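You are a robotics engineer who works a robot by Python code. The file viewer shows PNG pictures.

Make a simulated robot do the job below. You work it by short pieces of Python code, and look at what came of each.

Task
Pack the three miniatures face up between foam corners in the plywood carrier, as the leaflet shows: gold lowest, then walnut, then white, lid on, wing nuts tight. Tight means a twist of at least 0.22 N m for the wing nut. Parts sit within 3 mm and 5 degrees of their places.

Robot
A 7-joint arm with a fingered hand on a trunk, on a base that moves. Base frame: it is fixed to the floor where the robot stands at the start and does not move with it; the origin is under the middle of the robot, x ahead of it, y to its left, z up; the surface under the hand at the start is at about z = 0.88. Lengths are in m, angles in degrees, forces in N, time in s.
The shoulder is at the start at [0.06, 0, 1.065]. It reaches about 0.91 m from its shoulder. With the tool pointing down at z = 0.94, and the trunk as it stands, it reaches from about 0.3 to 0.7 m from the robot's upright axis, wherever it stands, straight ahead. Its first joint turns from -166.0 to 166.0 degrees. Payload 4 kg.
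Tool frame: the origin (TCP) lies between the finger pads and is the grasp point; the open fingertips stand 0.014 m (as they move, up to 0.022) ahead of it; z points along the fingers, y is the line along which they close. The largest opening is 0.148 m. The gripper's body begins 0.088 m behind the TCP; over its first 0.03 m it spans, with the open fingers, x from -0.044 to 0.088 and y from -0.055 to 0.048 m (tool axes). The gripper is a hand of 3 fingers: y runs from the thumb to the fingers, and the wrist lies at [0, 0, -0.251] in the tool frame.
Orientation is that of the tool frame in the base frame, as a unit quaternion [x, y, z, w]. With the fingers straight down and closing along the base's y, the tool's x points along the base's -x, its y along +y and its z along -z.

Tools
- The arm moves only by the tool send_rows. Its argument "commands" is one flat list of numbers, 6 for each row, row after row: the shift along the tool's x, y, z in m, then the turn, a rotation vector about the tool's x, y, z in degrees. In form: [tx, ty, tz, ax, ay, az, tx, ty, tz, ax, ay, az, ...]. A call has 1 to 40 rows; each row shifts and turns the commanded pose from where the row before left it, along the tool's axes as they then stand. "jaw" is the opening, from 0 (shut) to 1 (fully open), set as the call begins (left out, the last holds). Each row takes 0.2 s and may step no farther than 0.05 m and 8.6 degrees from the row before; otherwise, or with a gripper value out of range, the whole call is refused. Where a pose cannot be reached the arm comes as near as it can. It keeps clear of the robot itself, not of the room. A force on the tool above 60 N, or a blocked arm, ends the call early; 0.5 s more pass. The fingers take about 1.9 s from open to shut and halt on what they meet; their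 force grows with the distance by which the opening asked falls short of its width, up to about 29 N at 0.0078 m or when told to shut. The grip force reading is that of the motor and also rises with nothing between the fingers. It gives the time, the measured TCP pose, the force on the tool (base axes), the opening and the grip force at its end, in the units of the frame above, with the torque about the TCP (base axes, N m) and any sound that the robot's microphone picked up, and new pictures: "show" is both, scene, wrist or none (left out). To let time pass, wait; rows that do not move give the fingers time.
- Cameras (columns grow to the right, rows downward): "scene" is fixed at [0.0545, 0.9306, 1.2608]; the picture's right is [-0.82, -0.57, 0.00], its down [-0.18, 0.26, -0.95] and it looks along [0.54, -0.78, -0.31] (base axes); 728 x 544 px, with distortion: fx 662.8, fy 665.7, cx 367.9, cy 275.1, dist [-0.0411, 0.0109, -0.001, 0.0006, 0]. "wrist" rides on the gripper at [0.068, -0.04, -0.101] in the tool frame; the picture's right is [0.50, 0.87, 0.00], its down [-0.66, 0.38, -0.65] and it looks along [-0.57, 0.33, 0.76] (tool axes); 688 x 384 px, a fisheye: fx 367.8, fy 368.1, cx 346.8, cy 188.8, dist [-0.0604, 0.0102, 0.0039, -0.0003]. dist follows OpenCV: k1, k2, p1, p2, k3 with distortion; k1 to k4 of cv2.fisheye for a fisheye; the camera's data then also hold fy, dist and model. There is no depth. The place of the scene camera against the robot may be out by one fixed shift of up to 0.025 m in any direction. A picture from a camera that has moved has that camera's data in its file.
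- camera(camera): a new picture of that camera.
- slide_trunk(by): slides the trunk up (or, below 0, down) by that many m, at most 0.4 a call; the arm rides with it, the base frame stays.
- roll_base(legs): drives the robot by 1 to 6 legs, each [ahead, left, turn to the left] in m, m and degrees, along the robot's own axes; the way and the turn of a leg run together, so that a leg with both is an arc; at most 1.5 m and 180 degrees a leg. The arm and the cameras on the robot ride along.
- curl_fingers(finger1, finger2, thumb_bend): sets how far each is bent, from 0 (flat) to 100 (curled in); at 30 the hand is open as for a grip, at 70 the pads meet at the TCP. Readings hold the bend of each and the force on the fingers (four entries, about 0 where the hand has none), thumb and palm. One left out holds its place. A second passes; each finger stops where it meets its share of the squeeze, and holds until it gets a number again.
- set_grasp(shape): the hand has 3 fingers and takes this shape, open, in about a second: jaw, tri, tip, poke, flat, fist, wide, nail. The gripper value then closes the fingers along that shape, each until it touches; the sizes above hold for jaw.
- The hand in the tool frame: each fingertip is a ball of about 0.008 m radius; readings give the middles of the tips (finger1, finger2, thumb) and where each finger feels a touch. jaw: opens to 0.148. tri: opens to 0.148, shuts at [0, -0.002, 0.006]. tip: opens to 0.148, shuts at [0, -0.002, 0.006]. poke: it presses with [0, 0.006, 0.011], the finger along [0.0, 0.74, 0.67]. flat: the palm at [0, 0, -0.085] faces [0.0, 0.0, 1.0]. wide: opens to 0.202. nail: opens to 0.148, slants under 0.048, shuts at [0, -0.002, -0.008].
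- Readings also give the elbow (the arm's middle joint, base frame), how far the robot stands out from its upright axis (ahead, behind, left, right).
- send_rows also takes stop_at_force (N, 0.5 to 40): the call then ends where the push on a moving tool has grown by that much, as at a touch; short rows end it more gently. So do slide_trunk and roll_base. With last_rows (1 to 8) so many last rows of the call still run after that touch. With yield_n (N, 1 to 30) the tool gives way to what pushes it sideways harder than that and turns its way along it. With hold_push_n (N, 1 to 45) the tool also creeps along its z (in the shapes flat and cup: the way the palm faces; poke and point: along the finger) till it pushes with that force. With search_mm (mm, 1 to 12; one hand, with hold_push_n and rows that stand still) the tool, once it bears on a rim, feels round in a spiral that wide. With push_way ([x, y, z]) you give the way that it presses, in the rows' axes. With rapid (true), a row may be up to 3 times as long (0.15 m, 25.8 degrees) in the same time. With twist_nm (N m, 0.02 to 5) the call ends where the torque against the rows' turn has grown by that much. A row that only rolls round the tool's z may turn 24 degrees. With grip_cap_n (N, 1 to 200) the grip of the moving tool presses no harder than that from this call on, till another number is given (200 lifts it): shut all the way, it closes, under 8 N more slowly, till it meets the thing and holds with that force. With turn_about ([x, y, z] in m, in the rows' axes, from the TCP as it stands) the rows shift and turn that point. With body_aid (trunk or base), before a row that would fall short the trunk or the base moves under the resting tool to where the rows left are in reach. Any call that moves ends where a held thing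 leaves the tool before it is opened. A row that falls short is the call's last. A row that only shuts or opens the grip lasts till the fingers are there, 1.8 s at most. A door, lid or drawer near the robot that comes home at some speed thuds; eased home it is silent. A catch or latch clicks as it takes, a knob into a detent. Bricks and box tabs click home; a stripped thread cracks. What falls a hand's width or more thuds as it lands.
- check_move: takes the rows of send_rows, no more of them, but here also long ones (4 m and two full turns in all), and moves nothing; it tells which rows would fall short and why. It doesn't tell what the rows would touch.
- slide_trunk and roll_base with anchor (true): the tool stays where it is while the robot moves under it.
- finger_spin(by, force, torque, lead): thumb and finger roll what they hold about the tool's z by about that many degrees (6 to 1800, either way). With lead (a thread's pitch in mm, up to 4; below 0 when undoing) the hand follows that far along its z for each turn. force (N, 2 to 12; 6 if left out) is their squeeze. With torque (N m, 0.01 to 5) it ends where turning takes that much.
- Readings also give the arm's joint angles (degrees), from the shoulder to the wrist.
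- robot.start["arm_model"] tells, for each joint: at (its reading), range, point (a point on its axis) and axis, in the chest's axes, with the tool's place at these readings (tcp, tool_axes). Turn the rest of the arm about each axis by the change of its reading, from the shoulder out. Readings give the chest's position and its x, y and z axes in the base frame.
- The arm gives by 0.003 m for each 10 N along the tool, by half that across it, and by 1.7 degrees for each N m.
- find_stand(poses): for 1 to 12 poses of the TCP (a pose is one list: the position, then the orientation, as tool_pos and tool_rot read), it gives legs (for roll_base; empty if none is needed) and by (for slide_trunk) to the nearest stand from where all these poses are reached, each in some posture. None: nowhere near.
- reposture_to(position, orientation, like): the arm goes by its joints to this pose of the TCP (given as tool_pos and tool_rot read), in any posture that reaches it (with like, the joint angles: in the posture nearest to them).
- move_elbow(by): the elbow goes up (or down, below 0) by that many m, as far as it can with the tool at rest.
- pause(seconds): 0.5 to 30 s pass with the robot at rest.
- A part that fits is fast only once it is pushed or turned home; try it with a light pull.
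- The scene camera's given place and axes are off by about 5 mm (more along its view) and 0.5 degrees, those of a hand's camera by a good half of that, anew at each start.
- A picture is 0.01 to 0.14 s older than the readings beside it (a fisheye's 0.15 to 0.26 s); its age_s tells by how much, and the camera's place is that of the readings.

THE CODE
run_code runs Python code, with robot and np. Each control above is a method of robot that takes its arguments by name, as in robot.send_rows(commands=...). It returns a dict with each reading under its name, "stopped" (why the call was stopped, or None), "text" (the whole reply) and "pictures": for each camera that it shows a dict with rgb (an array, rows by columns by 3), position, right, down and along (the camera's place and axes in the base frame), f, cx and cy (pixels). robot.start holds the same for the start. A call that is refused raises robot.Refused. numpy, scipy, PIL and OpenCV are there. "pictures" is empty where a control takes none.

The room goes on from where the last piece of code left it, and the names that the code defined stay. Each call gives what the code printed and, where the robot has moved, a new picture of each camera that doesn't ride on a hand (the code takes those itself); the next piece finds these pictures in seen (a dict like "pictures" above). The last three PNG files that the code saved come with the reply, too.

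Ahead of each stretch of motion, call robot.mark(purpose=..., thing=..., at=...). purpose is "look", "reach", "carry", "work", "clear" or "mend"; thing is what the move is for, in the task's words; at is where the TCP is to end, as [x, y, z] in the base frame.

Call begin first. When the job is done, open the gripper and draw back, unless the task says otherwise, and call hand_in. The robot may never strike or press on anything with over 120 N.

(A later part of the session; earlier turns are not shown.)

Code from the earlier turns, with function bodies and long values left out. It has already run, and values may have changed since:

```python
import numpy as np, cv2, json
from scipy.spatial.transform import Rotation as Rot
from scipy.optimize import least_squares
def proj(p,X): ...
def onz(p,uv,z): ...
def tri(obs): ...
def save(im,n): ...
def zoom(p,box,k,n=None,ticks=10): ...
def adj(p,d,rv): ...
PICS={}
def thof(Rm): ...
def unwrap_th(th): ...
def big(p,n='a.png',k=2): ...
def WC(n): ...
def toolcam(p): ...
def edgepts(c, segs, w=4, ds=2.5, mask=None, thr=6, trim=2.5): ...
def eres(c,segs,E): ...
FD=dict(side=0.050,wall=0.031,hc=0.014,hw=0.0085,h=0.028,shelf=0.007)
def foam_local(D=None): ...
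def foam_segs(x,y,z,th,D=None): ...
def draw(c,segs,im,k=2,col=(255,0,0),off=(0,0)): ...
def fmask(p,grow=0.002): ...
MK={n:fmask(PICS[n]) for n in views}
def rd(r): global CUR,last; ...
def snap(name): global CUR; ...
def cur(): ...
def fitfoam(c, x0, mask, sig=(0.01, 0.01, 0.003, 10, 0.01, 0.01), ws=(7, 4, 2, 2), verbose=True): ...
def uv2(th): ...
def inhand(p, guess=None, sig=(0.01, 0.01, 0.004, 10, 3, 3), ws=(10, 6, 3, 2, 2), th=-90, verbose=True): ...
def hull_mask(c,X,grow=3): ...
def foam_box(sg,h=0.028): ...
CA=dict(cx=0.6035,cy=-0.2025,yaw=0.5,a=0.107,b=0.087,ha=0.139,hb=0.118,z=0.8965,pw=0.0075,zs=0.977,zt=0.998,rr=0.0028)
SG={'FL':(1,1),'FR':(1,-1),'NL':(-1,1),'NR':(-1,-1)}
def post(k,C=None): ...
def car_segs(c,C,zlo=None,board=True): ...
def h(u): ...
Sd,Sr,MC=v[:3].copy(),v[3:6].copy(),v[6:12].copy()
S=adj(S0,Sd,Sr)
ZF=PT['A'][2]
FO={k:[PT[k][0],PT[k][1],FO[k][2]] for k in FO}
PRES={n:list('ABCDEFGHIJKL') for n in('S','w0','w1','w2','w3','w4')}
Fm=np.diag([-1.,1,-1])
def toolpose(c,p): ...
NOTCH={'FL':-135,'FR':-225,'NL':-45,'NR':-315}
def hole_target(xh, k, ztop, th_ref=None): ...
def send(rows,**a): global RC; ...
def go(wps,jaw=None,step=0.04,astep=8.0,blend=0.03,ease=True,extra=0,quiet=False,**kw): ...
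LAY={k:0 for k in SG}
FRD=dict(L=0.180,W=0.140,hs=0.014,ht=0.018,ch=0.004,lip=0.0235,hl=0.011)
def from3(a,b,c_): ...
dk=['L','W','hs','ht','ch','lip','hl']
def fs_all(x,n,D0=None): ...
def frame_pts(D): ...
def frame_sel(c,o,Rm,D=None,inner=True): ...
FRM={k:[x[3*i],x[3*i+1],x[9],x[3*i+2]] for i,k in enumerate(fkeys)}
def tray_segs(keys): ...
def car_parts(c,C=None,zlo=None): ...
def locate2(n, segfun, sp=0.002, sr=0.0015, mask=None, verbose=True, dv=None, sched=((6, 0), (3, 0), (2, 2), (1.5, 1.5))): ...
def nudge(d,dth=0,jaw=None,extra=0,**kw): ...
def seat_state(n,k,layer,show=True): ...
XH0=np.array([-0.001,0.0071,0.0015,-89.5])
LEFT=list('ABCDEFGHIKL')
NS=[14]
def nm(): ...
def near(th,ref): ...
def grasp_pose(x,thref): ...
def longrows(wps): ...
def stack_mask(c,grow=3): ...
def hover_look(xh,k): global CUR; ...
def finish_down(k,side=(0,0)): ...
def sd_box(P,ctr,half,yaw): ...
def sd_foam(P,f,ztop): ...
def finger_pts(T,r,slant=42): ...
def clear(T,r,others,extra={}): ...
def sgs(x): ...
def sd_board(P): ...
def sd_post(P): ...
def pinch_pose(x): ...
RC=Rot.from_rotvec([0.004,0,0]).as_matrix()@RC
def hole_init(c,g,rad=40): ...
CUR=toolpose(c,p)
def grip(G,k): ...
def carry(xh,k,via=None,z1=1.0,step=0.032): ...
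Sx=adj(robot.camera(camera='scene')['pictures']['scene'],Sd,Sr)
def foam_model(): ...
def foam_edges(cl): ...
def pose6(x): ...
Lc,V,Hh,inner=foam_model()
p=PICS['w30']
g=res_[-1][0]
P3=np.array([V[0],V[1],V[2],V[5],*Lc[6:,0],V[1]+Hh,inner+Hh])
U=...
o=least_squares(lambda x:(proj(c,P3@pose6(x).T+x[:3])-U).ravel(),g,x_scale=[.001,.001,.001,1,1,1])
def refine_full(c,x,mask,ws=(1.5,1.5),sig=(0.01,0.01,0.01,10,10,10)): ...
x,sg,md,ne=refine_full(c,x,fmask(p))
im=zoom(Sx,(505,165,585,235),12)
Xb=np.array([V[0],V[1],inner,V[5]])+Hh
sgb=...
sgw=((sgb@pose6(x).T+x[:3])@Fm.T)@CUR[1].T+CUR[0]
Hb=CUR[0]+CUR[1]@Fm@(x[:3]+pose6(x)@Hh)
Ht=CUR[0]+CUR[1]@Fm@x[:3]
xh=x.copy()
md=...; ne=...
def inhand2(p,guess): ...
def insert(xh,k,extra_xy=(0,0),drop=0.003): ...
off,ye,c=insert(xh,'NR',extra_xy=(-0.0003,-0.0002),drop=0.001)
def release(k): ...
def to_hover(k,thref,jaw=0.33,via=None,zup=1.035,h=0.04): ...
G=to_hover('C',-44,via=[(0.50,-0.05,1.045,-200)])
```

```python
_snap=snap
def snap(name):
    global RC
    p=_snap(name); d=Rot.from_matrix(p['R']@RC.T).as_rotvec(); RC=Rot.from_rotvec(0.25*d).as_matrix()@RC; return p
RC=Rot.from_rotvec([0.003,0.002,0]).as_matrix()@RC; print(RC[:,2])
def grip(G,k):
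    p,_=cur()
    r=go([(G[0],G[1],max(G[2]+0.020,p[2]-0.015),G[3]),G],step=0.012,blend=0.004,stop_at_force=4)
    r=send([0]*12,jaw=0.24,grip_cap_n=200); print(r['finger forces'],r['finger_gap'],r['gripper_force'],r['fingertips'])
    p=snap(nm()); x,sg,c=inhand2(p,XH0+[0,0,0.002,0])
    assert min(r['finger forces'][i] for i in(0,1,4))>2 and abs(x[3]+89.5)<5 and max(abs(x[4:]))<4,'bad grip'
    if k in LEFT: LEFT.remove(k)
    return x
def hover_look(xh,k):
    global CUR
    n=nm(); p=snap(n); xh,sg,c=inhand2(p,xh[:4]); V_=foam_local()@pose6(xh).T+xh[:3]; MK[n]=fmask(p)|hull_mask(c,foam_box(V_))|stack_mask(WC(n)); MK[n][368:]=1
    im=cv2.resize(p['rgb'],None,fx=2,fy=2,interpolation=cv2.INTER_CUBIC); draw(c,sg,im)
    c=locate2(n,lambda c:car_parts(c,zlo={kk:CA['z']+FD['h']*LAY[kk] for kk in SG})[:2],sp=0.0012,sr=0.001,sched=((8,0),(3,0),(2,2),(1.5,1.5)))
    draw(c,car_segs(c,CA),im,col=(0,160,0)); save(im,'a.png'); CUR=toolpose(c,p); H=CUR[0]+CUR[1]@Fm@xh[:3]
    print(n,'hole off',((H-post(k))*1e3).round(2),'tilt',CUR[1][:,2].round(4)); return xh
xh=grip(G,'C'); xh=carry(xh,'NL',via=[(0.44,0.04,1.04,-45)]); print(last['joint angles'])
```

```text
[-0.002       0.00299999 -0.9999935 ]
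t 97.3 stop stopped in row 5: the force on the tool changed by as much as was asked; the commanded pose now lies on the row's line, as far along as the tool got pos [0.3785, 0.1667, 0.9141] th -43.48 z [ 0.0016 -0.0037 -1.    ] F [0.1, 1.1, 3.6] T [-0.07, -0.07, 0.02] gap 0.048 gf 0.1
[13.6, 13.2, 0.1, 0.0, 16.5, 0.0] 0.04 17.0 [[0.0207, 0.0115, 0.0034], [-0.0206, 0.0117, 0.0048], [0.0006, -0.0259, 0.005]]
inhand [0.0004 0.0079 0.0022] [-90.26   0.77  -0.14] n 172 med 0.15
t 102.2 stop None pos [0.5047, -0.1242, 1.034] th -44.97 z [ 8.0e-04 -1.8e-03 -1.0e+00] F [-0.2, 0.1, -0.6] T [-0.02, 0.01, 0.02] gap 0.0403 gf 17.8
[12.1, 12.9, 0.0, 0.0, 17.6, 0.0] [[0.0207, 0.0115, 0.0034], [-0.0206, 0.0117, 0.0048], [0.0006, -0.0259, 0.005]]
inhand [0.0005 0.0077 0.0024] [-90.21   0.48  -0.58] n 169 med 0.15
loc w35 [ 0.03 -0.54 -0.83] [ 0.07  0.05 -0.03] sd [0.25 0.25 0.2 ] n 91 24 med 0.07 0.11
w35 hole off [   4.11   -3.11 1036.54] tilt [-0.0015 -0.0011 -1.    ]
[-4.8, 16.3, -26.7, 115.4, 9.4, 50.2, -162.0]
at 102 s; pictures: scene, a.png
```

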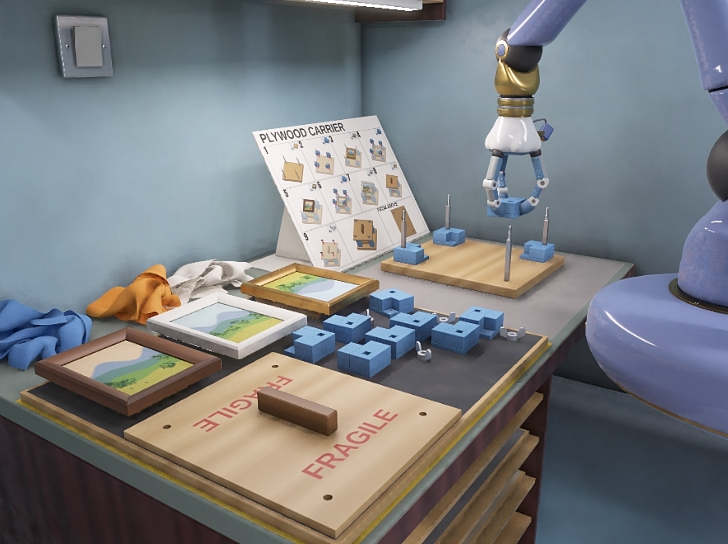

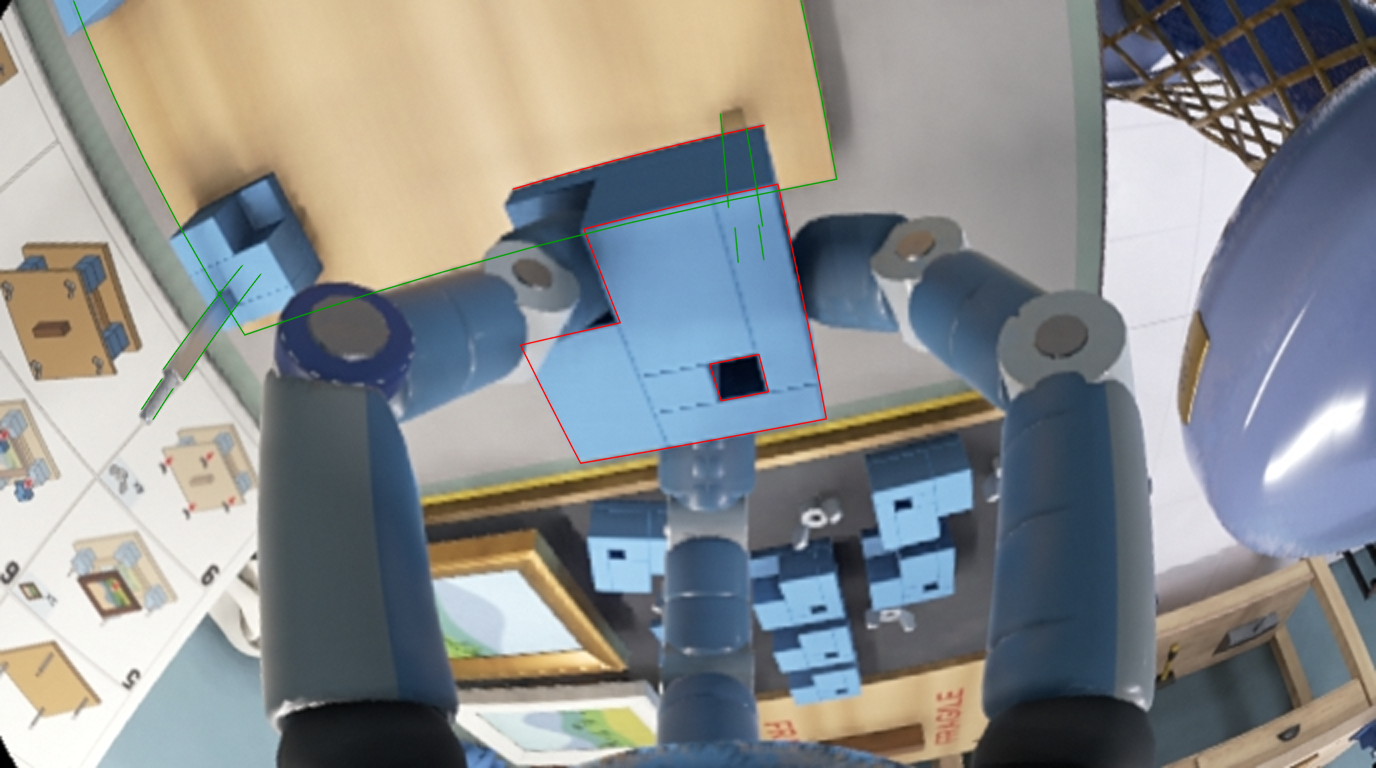

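```python
off,ye,c=insert(xh,'NL',drop=0.006)
```

```text
t 107.8 stop stopped in row 15: the force on the tool changed by as much as was asked; the commanded pose now lies on the row's line, as far along as the tool got pos [0.5008, -0.119, 0.9211] th -44.97 z [ 0.0015 -0.0037 -1.    ] F [-1.2, 0.7, -0.1] T [-0.08, -0.04, 0.01] gap 0.04 gf 17.6
[11.8, 13.5, 0.1, 0.0, 22.8, 0.1]
loc w36 [ 0.64 -1.83 -0.21] [ 0.06  0.09 -0.02] sd [0.09 0.2  0.21] n 91 74 med 0.17 0.11
off [ 0.66 -0.16  1.39] yaw err 1.15 tilt [0.  0.7] tool [ 0.5021 -0.1212  0.9197]
at 108 s; pictures: scene, a.png
```

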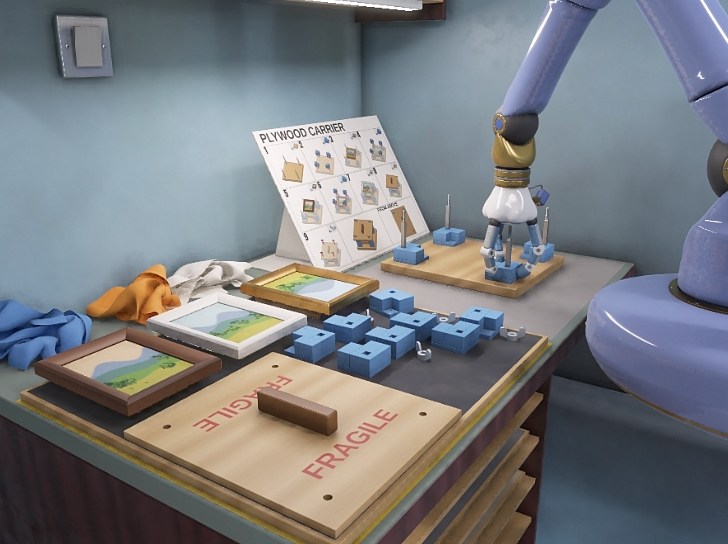

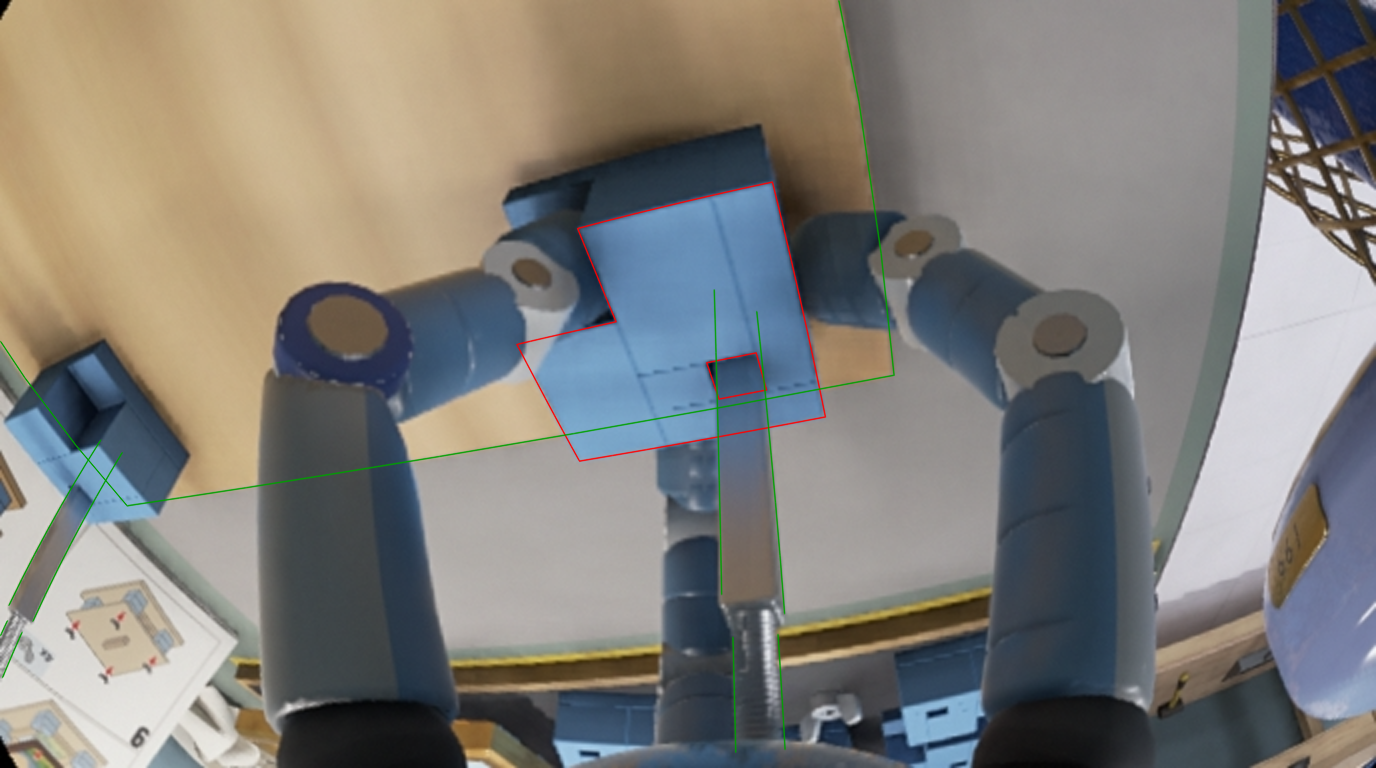

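```python
def square(k,off,ye):
    out=-uv2(NOTCH[k])[:2]*0.6; d=(out-off[:2])*1e-3; d=np.clip(d,-0.0013,0.0013)
    if abs(ye)>0.6 or np.linalg.norm(d)>0.0008:
        P=post(k); robot.mark(purpose='work',thing='foam corner',at=[float(t) for t in cur()[0]])
        r=nudge([d[0],d[1],-0.0004 if off[2]>0.8 else 0],dth=-ye,extra=1); print('nudge',(d*1e3).round(1),round(-ye,2))
square('NL',off,ye); release('NL')
Sx=adj(robot.camera(camera='scene')['pictures']['scene'],Sd,Sr); zoom(Sx,(370,190,580,310),6,'b.png')
```

```text
nudge [-1.1  0.6] -1.15
loc w37 [ 0.69 -1.43 -1.4 ] [ 0.11  0.04 -0.02] sd [0.08 0.2  0.18] n 96 75 med 0.19 0.10
off [0.18 0.08 0.15] yaw err -0.16 tilt [-0.4 -0. ] tool [ 0.5012 -0.1215  0.9194]
at 110 s; pictures: scene, a.png, b.png
```

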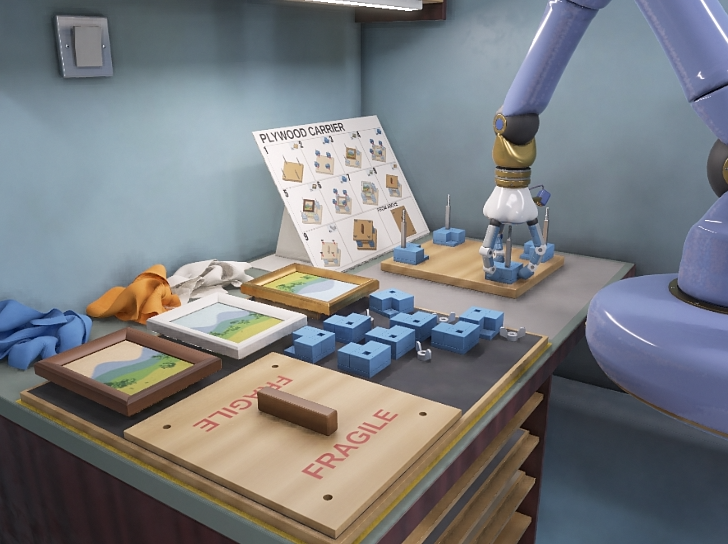

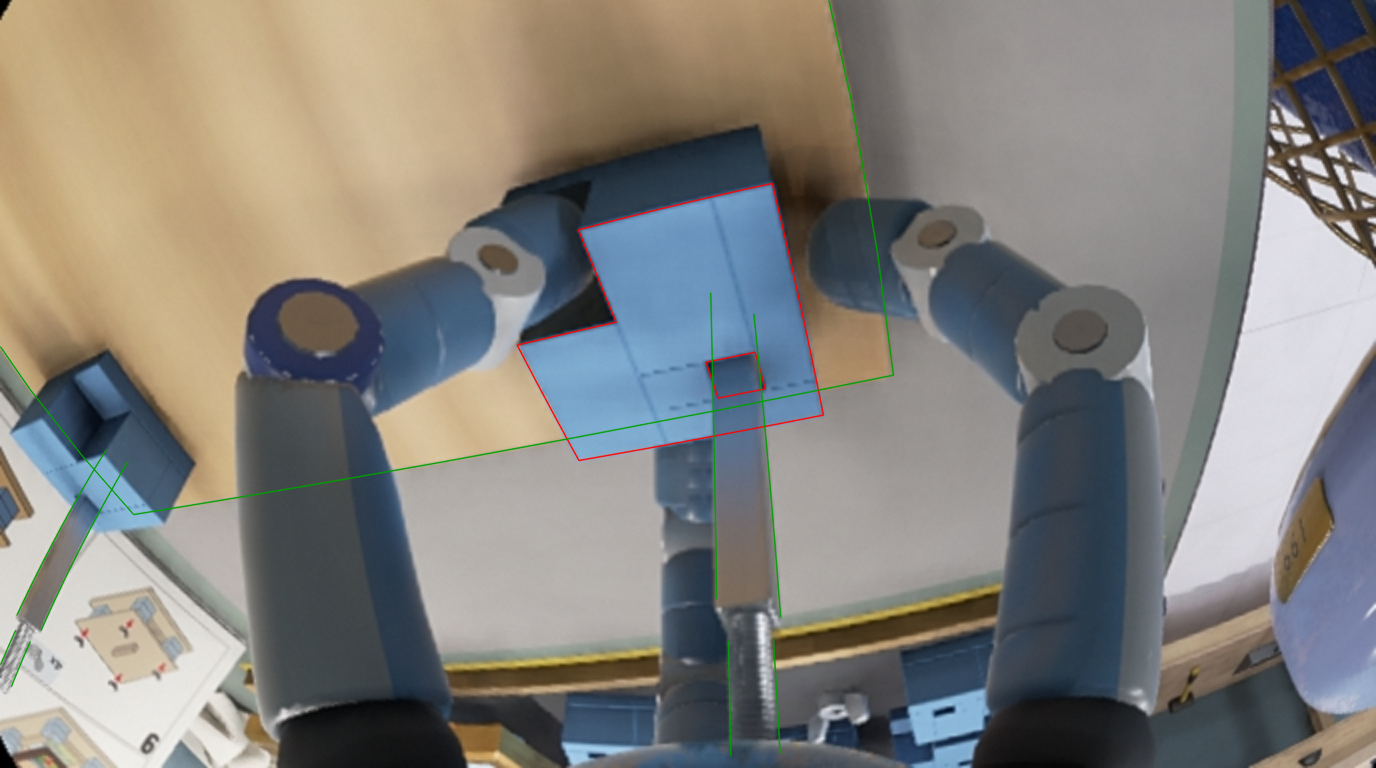

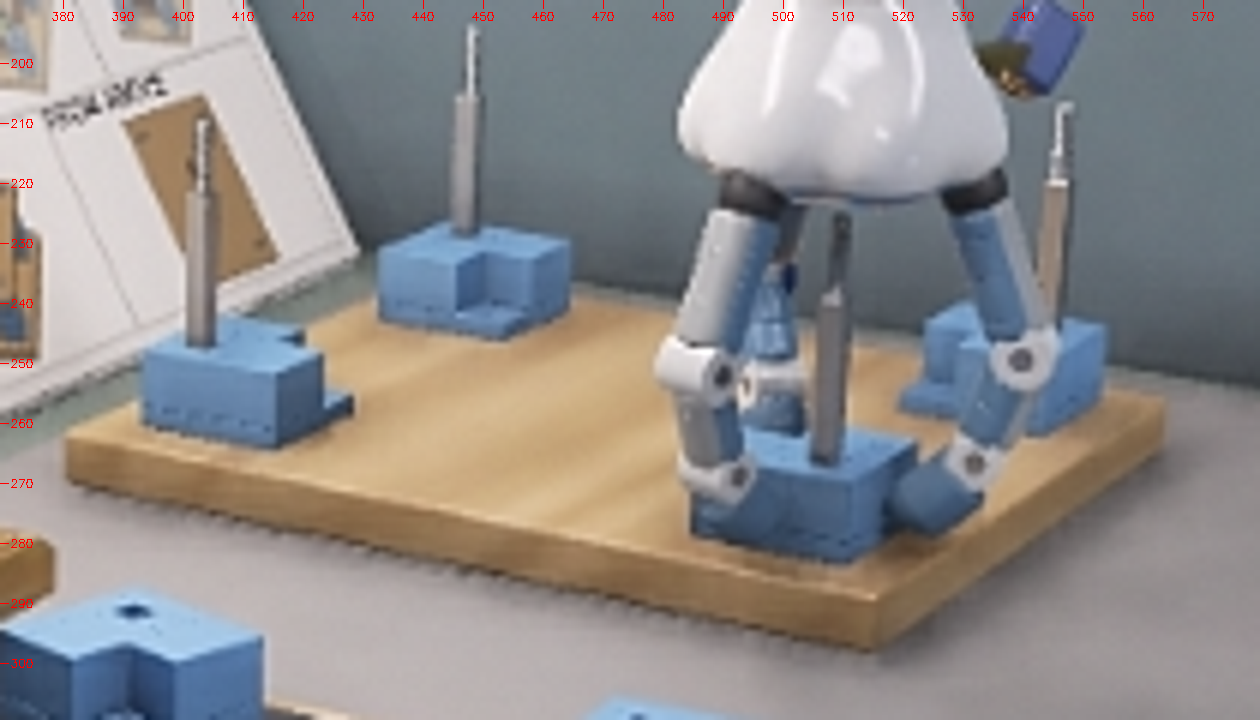

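```python
print('leaflet TL',tri([(S,(252,131.3)),(WC('w2'),h((490,660)))]))
print('leaflet TR',tri([(S,(376.5,114.8)),(WC('w2'),h((12,440)))]))
print('leaflet BR',tri([(S,(429.3,231.8)),(WC('w2'),h((175,117)))]))
print('leaflet BL',tri([(WC('w0'),h((553,424))),(WC('w2'),h((605,296))),(WC('w9'),h((1102,205)))]))
print('table right edge',onz(WC('w30'),[h((1057,250)),h((1035,60))],0.874),onz(WC('w32'),[h((1185,150))],0.874))
def frame_grasp(f,side,zb_off=0.007):
    # side=-1: thumb at the frame's -X end
    o=np.array(f[:3]); return np.r_[o+side*0.0085*uv2(f[3])+[0,0,zb_off],f[3]+(180 if side<0 else 0)]
T=frame_grasp(FRM['gold'],-1); T[3]=near(T[3],-180); p,_=cur(); th0=unwrap_th(thof(RC)); print(T,th0)
robot.mark(purpose='reach',thing='gold miniature',at=[float(t) for t in T[:3]])
r=go([(p[0],p[1],1.04,th0),(0.66,0.08,1.03,-160),(T[0],T[1],0.97,T[3])],blend=0.018)
r=rd(robot.set_grasp(shape='wide')); print(r['text'])
big(snap(nm()),'a.png'); zoom(robot.camera(camera='scene')['pictures']['scene'],(210,130,410,330),6,'b.png')
```

```text
leaflet TL (array([0.94587657, 0.03924984, 1.1421047 ]), [array([0., 0.]), array([-0.,  0.])])
leaflet TR (array([ 0.95234172, -0.37909843,  1.14221079]), [array([-0.2, -0.2]), array([ 0. , -0.4])])
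leaflet BR (array([ 0.80613028, -0.38438941,  0.88098513]), [array([-0.2, -0.1]), array([ 0. , -0.3])])
leaflet BL (array([0.79528688, 0.03481871, 0.88316716]), [array([0.6, 0.2]), array([-0.7,  0. ]), array([-0. , -0.4])])
table right edge [[ 0.39400674 -0.42196593  0.874     ]
 [ 0.48666267 -0.41742867  0.874     ]] [[ 0.49329818 -0.42047808  0.874     ]]
[ 7.26595919e-01  1.40150937e-01  9.10934942e-01 -1.78307116e+02] -46.22707620951832
t 114.6 stop None pos [0.7231, 0.1405, 0.9689] th -177.89 z [-0.007  -0.0015 -1.    ] F [0.2, -0.6, 0.5] T [0.01, -0.02, -0.01] gap 0.0492 gf 0.0
time_s: 115.5
tool_pos: [0.7228, 0.1408, 0.9692]
tool_rot: [0.694, 0.72, -0.001, -0.002]
ft_force: [0.5, 0.3, 0.0]
wrist_torque: [0.0, 0.0, 0.01]
finger_gap: 0.1787
gripper_force: 0.0
shape: wide
bend: [6.0, 5.0, 25.0]
finger forces: [0.0, 0.0, 0.0, 0.1, 0.0, 0.0]
fingertips: [[0.0941, 0.0537, -0.011], [-0.0951, 0.0554, -0.0105], [-0.0003, -0.1064, -0.0096]]
joint angles: [-25.4, 57.3, -25.8, 58.2, 23.2, 69.2, -0.2]
elbow: [0.412, 0.1143, 1.3002]
trunk travel left (down, up): [-0.586, 0.004]
robot x, y, heading: [0.0712, -0.0019, 0.2]
stands out: [0.722, 0.324, 0.329, 0.261]
chest position: [0.0716, 0.0011, 1.1502]
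chest axes: [[1.0, 0.0, -0.0001], [0.0, 1.0, -0.0001], [0.0001, 0.0001, 1.0]]
at 116 s; pictures: scene, a.png, b.png
```

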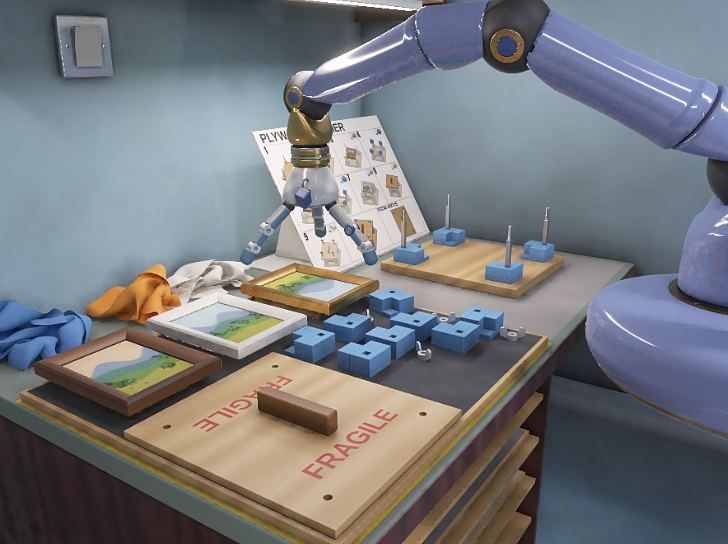

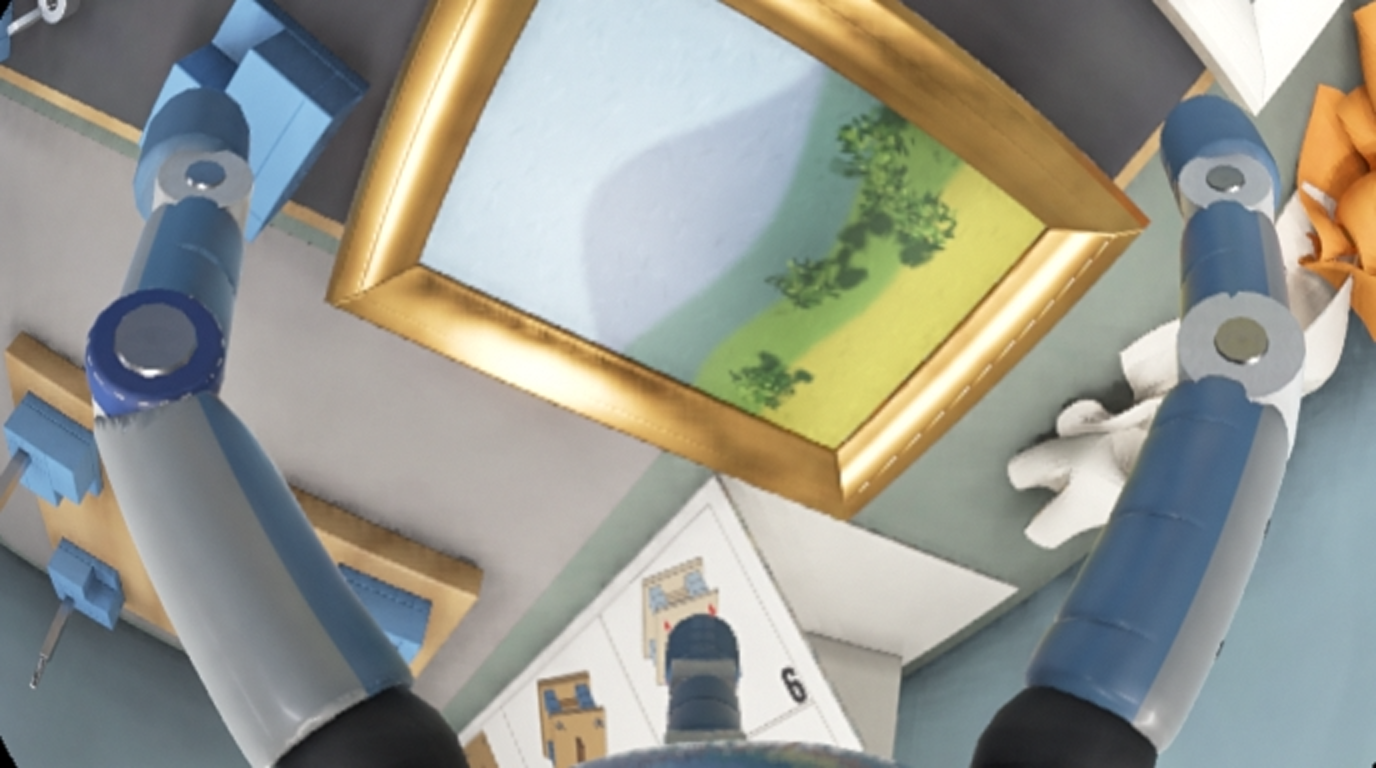

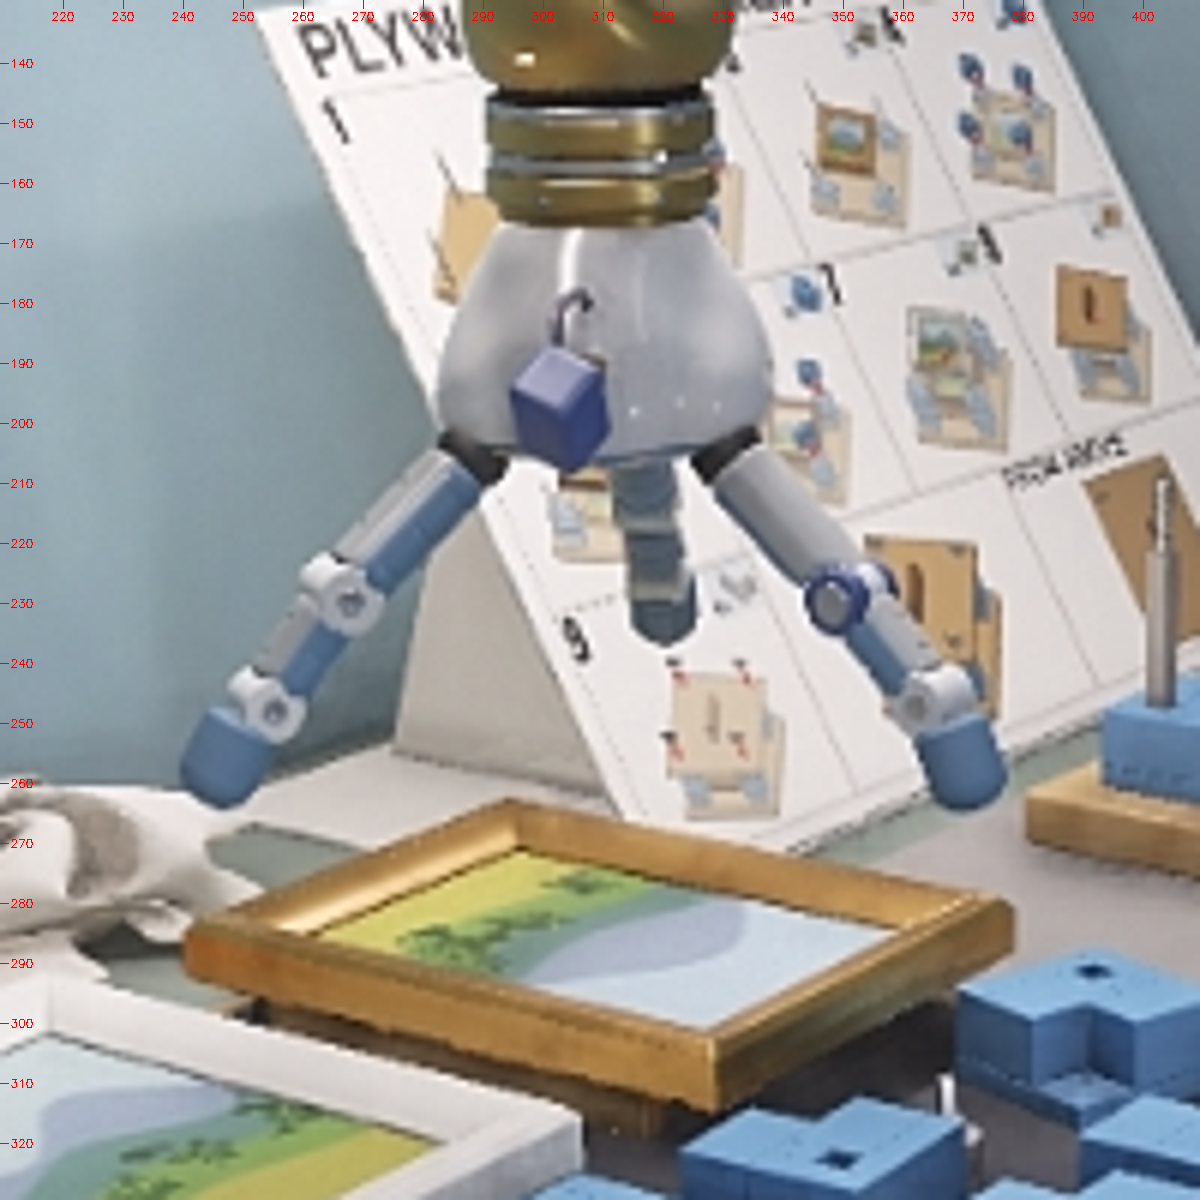

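```python
def fmask(p,grow=0.002):
    c=toolcam(p); m=np.zeros(p['rgb'].shape[:2],np.uint8)
    for t in p['tips']:
        r=np.hypot(t[0],t[1]); e=np.array([t[0],t[1],0])/max(r,1e-6); z=np.array([0,0,1.])
        ch=[(0.038,-0.09,0.008),(np.interp(r,[0,0.033,0.082,0.109],[0.047,0.055,0.067,0.078]),np.interp(r,[0.033,0.082,0.109],[-0.041,-0.044,-0.052]),0.0105),(r+np.interp(r,[0,0.033,0.082,0.109],[0.016,0.012,-0.002,-0.008]),t[2]-0.013,0.0105),(r,t[2],0.0095)]
        for a,b in zip(ch[:-1],ch[1:]):
            for s in np.linspace(0,1,14):
                rr,zz,rad=np.array(a)*(1-s)+np.array(b)*s; X=e*rr+z*zz; d=X-c['position']; d/=np.linalg.norm(d)
                u=np.cross(d,[0,0,1.]); u/=np.linalg.norm(u); w_=np.cross(d,u); an=np.linspace(0,2*np.pi,20)[:,None]
                cv2.fillConvexPoly(m,proj(c,X+(rad+grow)*(np.cos(an)*u+np.sin(an)*w_)).round().astype(np.int32),1)
    return m
def fitframe(cams,x0,sig=(0.01,0.01,0.003,5,0.01,0.01),ws=(8,4,2,1.5),verbose=True,dims=False):
    # cams: list of (camera,mask); x: centre of the bottom face, yaw, two tilts
    x0=np.r_[x0,0,0][:6].astype(float); x0=np.r_[x0,[FRD[k] for k in dk]]; x=x0.copy(); sg_=np.r_[sig,np.ones(7)*(0.001 if dims else 1e-6)]
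    def sgs(x,sel): return (frame_pts(dict(zip(dk,x[6:])))@pose6(x).T+x[:3])[sel]
    for w_ in ws:
        sels=[frame_sel(c,x[:3],pose6(x)) for c,m in cams]; Es=[edgepts(c,sgs(x,s),w=w_ if c['model']=='fisheye' else min(w_,3),mask=m,thr=4) for (c,m),s in zip(cams,sels)]
        o=least_squares(lambda x:np.concatenate([eres(c,sgs(x,s),E) for (c,m),s,E in zip(cams,sels,Es)]+[0.5*(x-x0)/sg_]),x,loss='cauchy',f_scale=0.2*w_,x_scale=np.r_[.001,.001,.001,1,1,1,np.ones(7)*.001]); x=o.x
    if verbose: print('frame',x[:3].round(4),x[3:6].round(2),'n',[len(E[0]) for E in Es],'med %.2f'%np.median(np.abs(o.fun[:-13])),x[6:].round(4) if dims else '')
    return x,[sgs(x,s) for s in sels]
n='w%d'%NS[0]; p=PICS[n]; c=WC(n); MK[n]=fmask(p)
x,sgl=fitframe([(c,MK[n])],FRM['gold'],sig=(0.01,0.01,0.002,5,0.01,0.01))
im=cv2.resize(p['rgb'],None,fx=2,fy=2,interpolation=cv2.INTER_CUBIC); draw(c,sgl[0],im); draw(c,np.concatenate([tray_segs('A'),car_segs(c,CA)]),im,col=(0,160,0)); save(im,'a.png'); print(FRM['gold'],cur()[0])
```

```text
frame [0.7319 0.1402 0.9052] [1.71 0.2  0.  ] n [620] med 0.20 
[np.float64(0.7350922089951363), np.float64(0.14040204480457888), np.float64(0.903934941621274), np.float64(1.692883817795494)] [0.72144327 0.14099052 0.96791342]
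at 116 s; pictures: a.png
```

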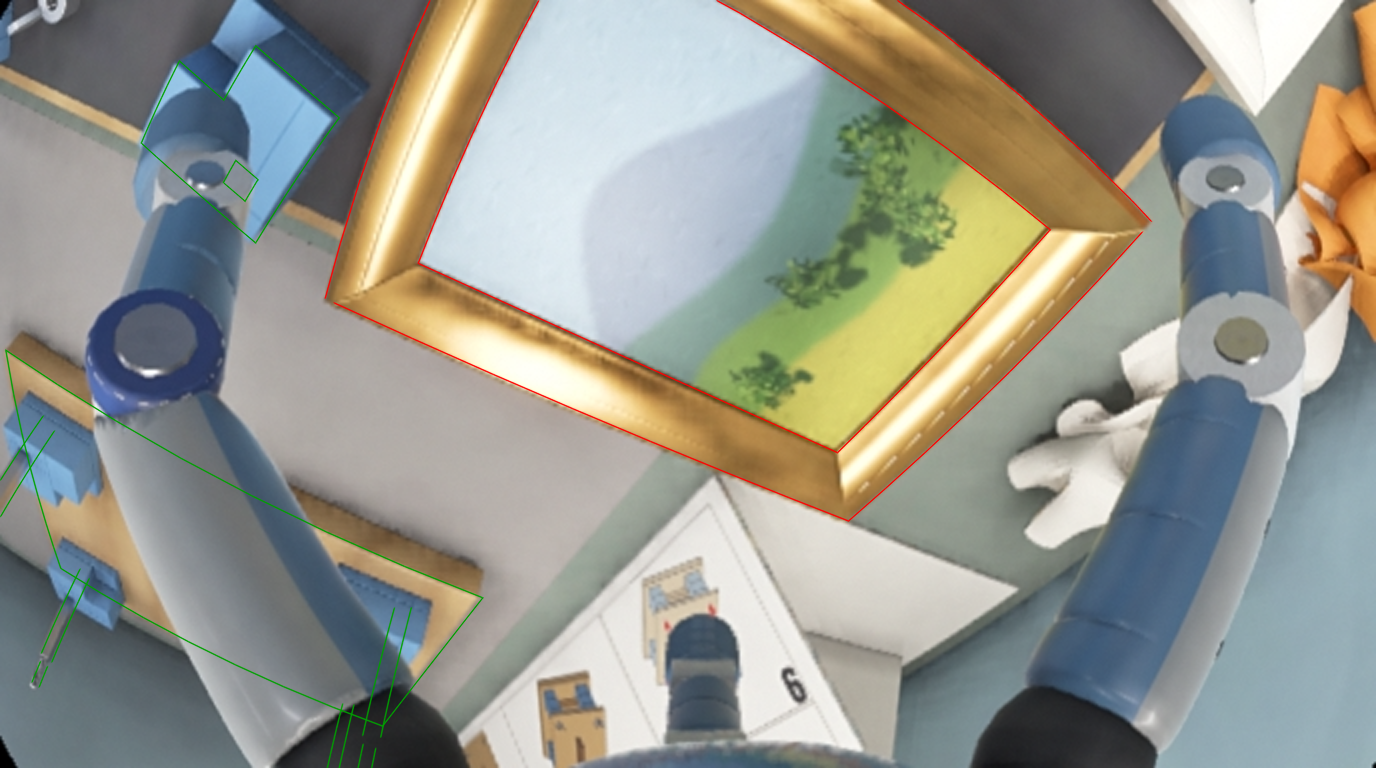

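```python
def stack_segs(keys=SG):
    out=[foam_segs(*post(k)[:2],CA['z']+FD['h']*LAY[k],NOTCH[k]+CA['yaw'])[:6] for k in keys if LAY[k]]
    return np.concatenate(out)
c=locate2(n,lambda c:(np.concatenate([tray_segs('A'),car_parts(c)[0]]),car_parts(c)[1][:0]),sp=0.001,sr=0.001,sched=((4,0),(3,0),(2,0)))
cams=[(c,MK[n]),(S,None)]+[(WC(k),MK[k]) for k in('w0','w2','w3','w7','w8')]
x,sgl=fitframe(cams,np.r_[x[:4]],sig=(0.01,0.01,0.002,5,0.01,0.01),ws=(3,2,1.5),dims=True)
FRD.update(zip(dk,x[6:])); print('pocket',2*CA['a']-2*(FD['wall']-FD['hc']),2*CA['b']-2*(FD['wall']-FD['hc']))
x,sgl=fitframe(cams[:1],x[:4],sig=(0.01,0.01,0.001,5,0.01,0.01),ws=(2,1.5)); FG=x[:4].copy()
CUR=toolpose(c,p); T=frame_grasp(FG,-1,0.0055); T[3]=near(T[3],-180); print(T,CUR[0])
r=go([(T[0],T[1],0.945,T[3])],jaw=0.9,step=0.012); print(r['fingertips'],r['bend'])
```

```text
loc w38 [1.64 1.39 0.7 ] [ 0.03 -0.03  0.02] sd [0.17 0.1  0.28] n 191 0 med 0.09 -1.00
frame [0.7335 0.1413 0.9058] [ 1.72 -0.35  0.08] n [618, 154, 225, 228, 277, 215, 303] med 0.22 [0.1831 0.1419 0.0108 0.014  0.0016 0.0228 0.0075]
pocket 0.1821754268445664 0.14128210712285894
frame [0.7335 0.1413 0.9058] [ 1.73 -0.2   0.  ] n [619] med 0.17 
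[ 7.24993230e-01  1.41056299e-01  9.11299222e-01 -1.78268374e+02] [0.72317181 0.14244296 0.96860841]
t 116.7 stop None pos [0.7262, 0.1396, 0.9441] th -178.22 z [-5.7e-03 -1.0e-04 -1.0e+00] F [-0.5, 0.2, -0.2] T [-0.01, -0.01, 0.0] gap 0.1802 gf 0.1
[[0.0836, 0.0493, -0.0047], [-0.0852, 0.0487, -0.0064], [0.0005, -0.0957, -0.004]] [17.0, 16.0, 12.0]
at 117 s; pictures: scene
```

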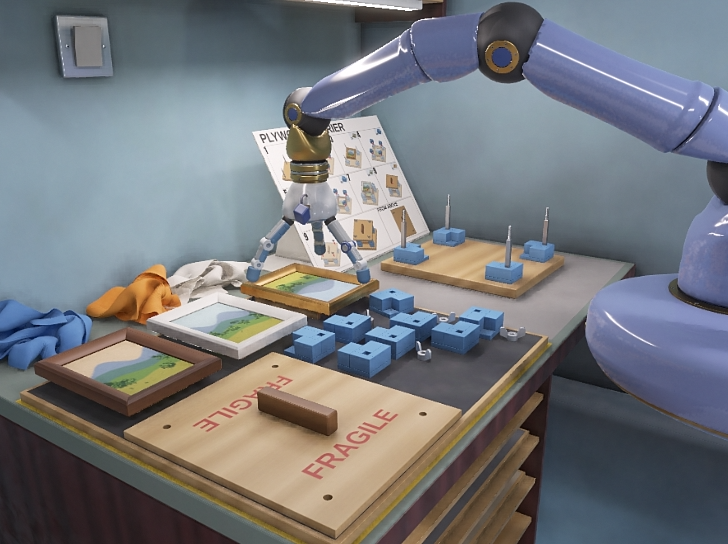

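```python
p_=snap(nm()); c=WC('w%d'%NS[0]); x,sgl=fitframe([(c,fmask(p_))],FG,sig=(0.01,0.01,0.002,5,0.01,0.01),ws=(8,4,2)); T=frame_grasp(x,-1,0.0055); T[3]=near(T[3],-180); print(T,cur()[0])
r=go([(T[0],T[1],0.932,T[3]),T],step=0.012,blend=0.004,stop_at_force=4)
r=send([0]*12,jaw=0.78,grip_cap_n=14); print(r['text'])
big(snap(nm()),'a.png'); zoom(robot.camera(camera='scene')['pictures']['scene'],(220,200,400,330),7,'b.png')
```

```text
frame [0.732  0.1403 0.9048] [ 1.76 -0.35  0.1 ] n [668] med 0.17 
[ 7.23467770e-01  1.40068281e-01  9.10344374e-01 -1.78242343e+02] [0.72435095 0.14091008 0.94444475]
t 118.6 stop None pos [0.7258, 0.1415, 0.9105] th -178.22 z [-5.7e-03 -1.0e-04 -1.0e+00] F [-1.1, -0.4, 0.7] T [0.0, -0.03, -0.03] gap 0.1832 gf 0.0
time_s: 119.8
tool_pos: [0.7247, 0.1415, 0.9112]
tool_rot: [0.696, 0.718, -0.002, -0.001]
ft_force: [-2.0, 0.6, 0.6]
mean force: [-0.84, -0.06, 0.78]
wrist_torque: [-0.09, 0.04, 0.0]
finger_gap: 0.1682
gripper_force: 14.1
shape: wide
bend: [26.0, 25.0, 20.0]
finger forces: [11.5, 11.8, 0.0, 0.0, 11.1, 0.0]
fingertips: [[0.0762, 0.0418, 0.0015], [-0.0775, 0.0431, 0.0008], [0.0006, -0.0874, 0.0012]]
touch: [[0.0688, 0.042, -0.0115], [-0.0697, 0.0423, -0.0118], [-0.0003, -0.0818, -0.0102]]
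joint angles: [-24.9, 62.1, -24.3, 59.2, 24.0, 63.4, -0.1]
elbow: [0.4192, 0.1171, 1.2803]
joints allow a turn about the tool's z of: [190.0, -200.0]
trunk travel left (down, up): [-0.586, 0.004]
robot x, y, heading: [0.0712, -0.0019, 0.2]
stands out: [0.71, 0.324, 0.329, 0.261]
chest position: [0.0714, 0.0011, 1.1502]
chest axes: [[1.0, 0.0, 0.0001], [0.0, 1.0, -0.0001], [-0.0001, 0.0001, 1.0]]
at 120 s; pictures: scene, a.png, b.png
```

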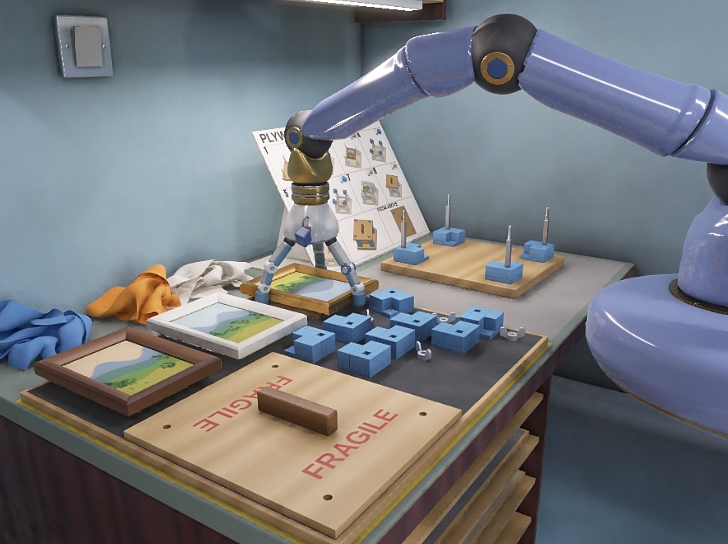

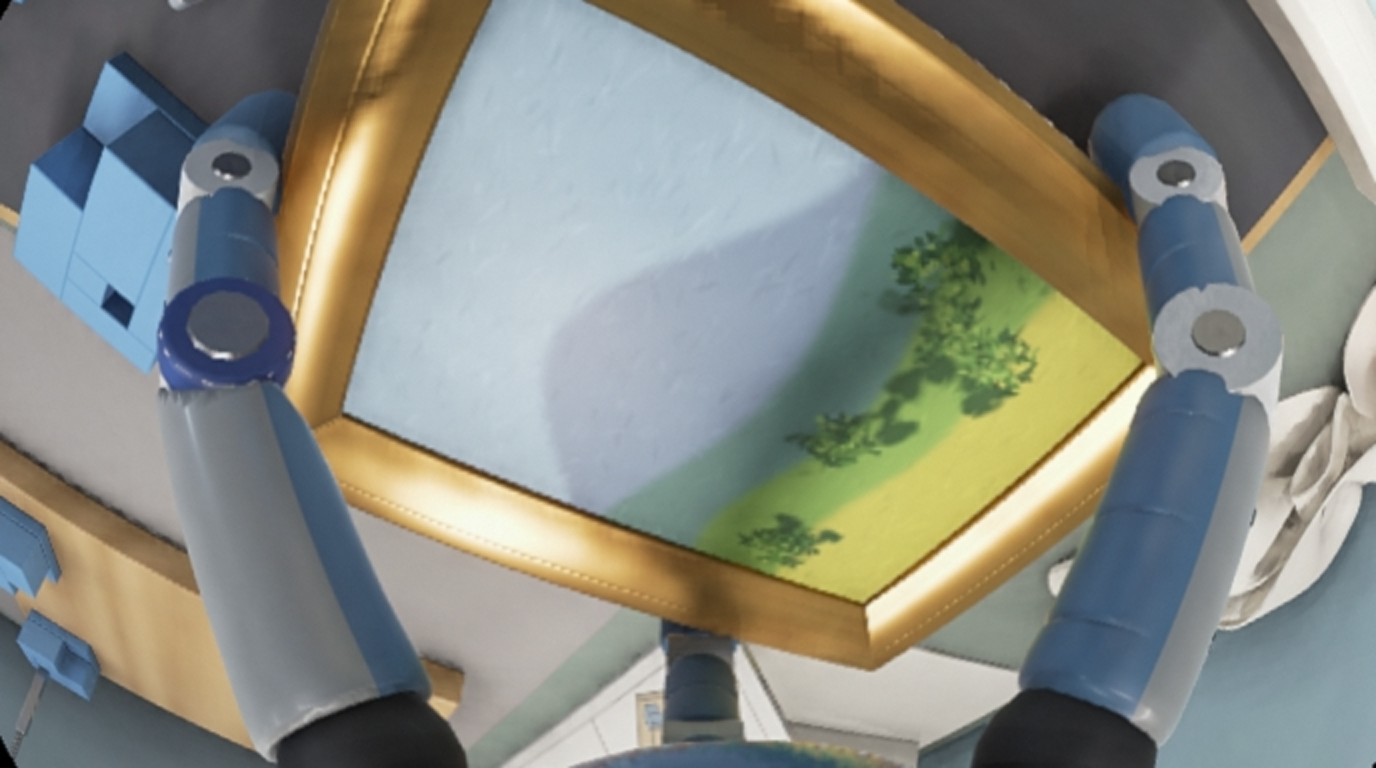

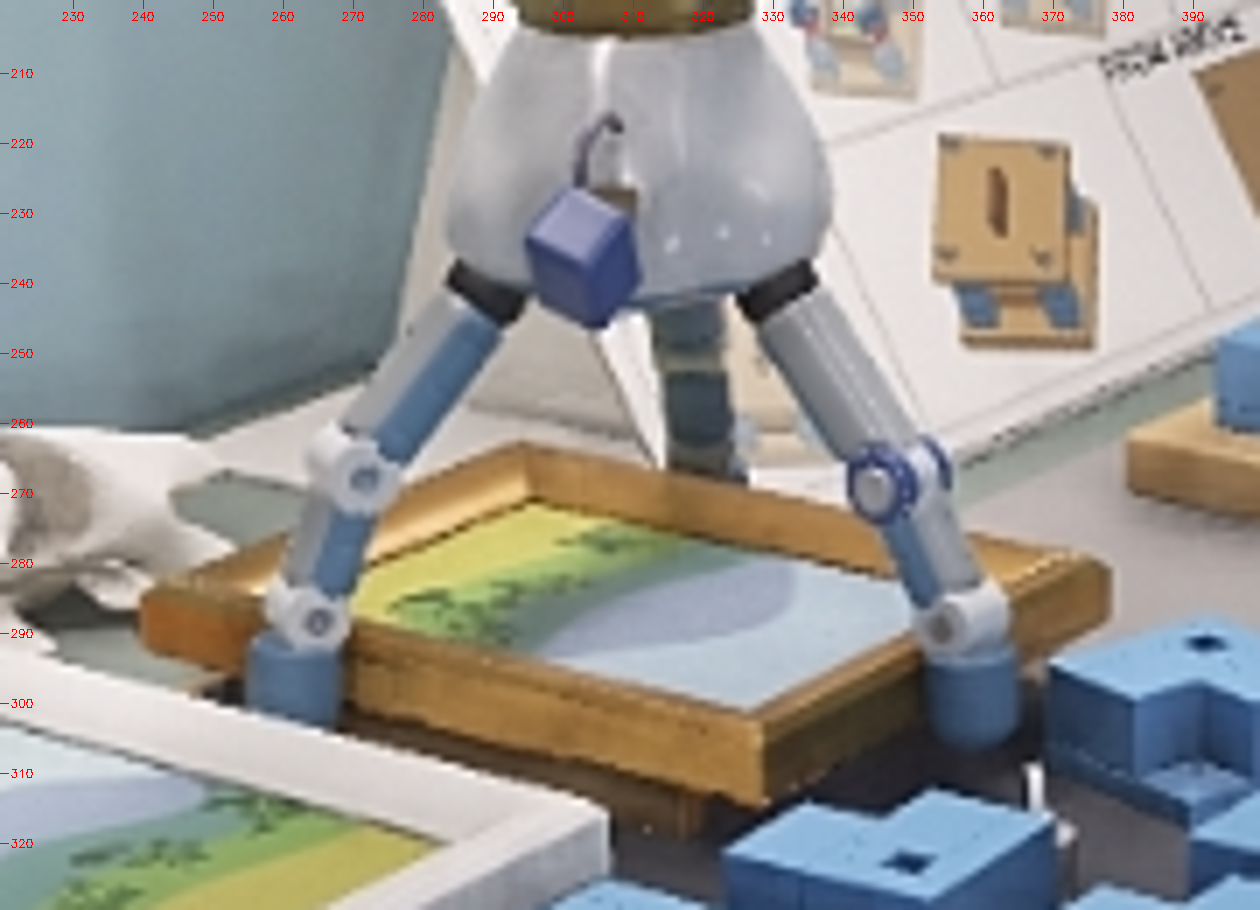

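```python
def upcam(p):
    c=dict(toolcam(p)); c['position']=Fm@c['position']
    for k in('right','down','along'): c[k]=Fm@c[k]
    return c
def frame_inhand(p,g=None,show=None):
    c=upcam(p); g=[0,0.0085,-0.0055,90,0,0] if g is None else g
    x,sgl=fitframe([(c,fmask(p))],g,sig=(0.01,0.01,0.005,5,2,2),ws=(10,6,3,2,1.5))
    if show:
        im=cv2.resize(p['rgb'],None,fx=2,fy=2,interpolation=cv2.INTER_CUBIC); draw(c,sgl[0],im); save(im,show)
    return x[:6]
xf0=frame_inhand(PICS['w%d'%NS[0]])
robot.mark(purpose='carry',thing='gold miniature',at=[0.6126,-0.205,0.907])
p,_=cur(); th=unwrap_th(thof(RC))
r=go([(p[0],p[1],p[2]+0.022,th)],step=0.008,extra=3); print(r['finger forces'],r['touch'],r.get('mean force'))
xf=frame_inhand(snap(nm()),xf0,'a.png')
```

```text
frame [ 0.0016  0.01   -0.0052] [90.17  0.39 -0.48] n [559] med 0.23 
t 121.7 stop None pos [0.7254, 0.1408, 0.9322] th -178.22 z [-5.7e-03 -1.0e-04 -1.0e+00] F [0.3, 0.5, -0.9] T [0.0, 0.07, 0.0] gap 0.1621 gf 13.7
[14.4, 13.7, 0.1, 0.1, 3.1, 0.0] [[0.0695, 0.0421, -0.0106], [-0.0706, 0.0425, -0.0048], [0.0003, -0.0761, -0.0063]] [-0.22, 0.06, -1.88]
frame [-0.003   0.0075  0.0001] [90.42 -0.86  6.69] n [454] med 0.20
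at 122 s; pictures: scene, a.png
```

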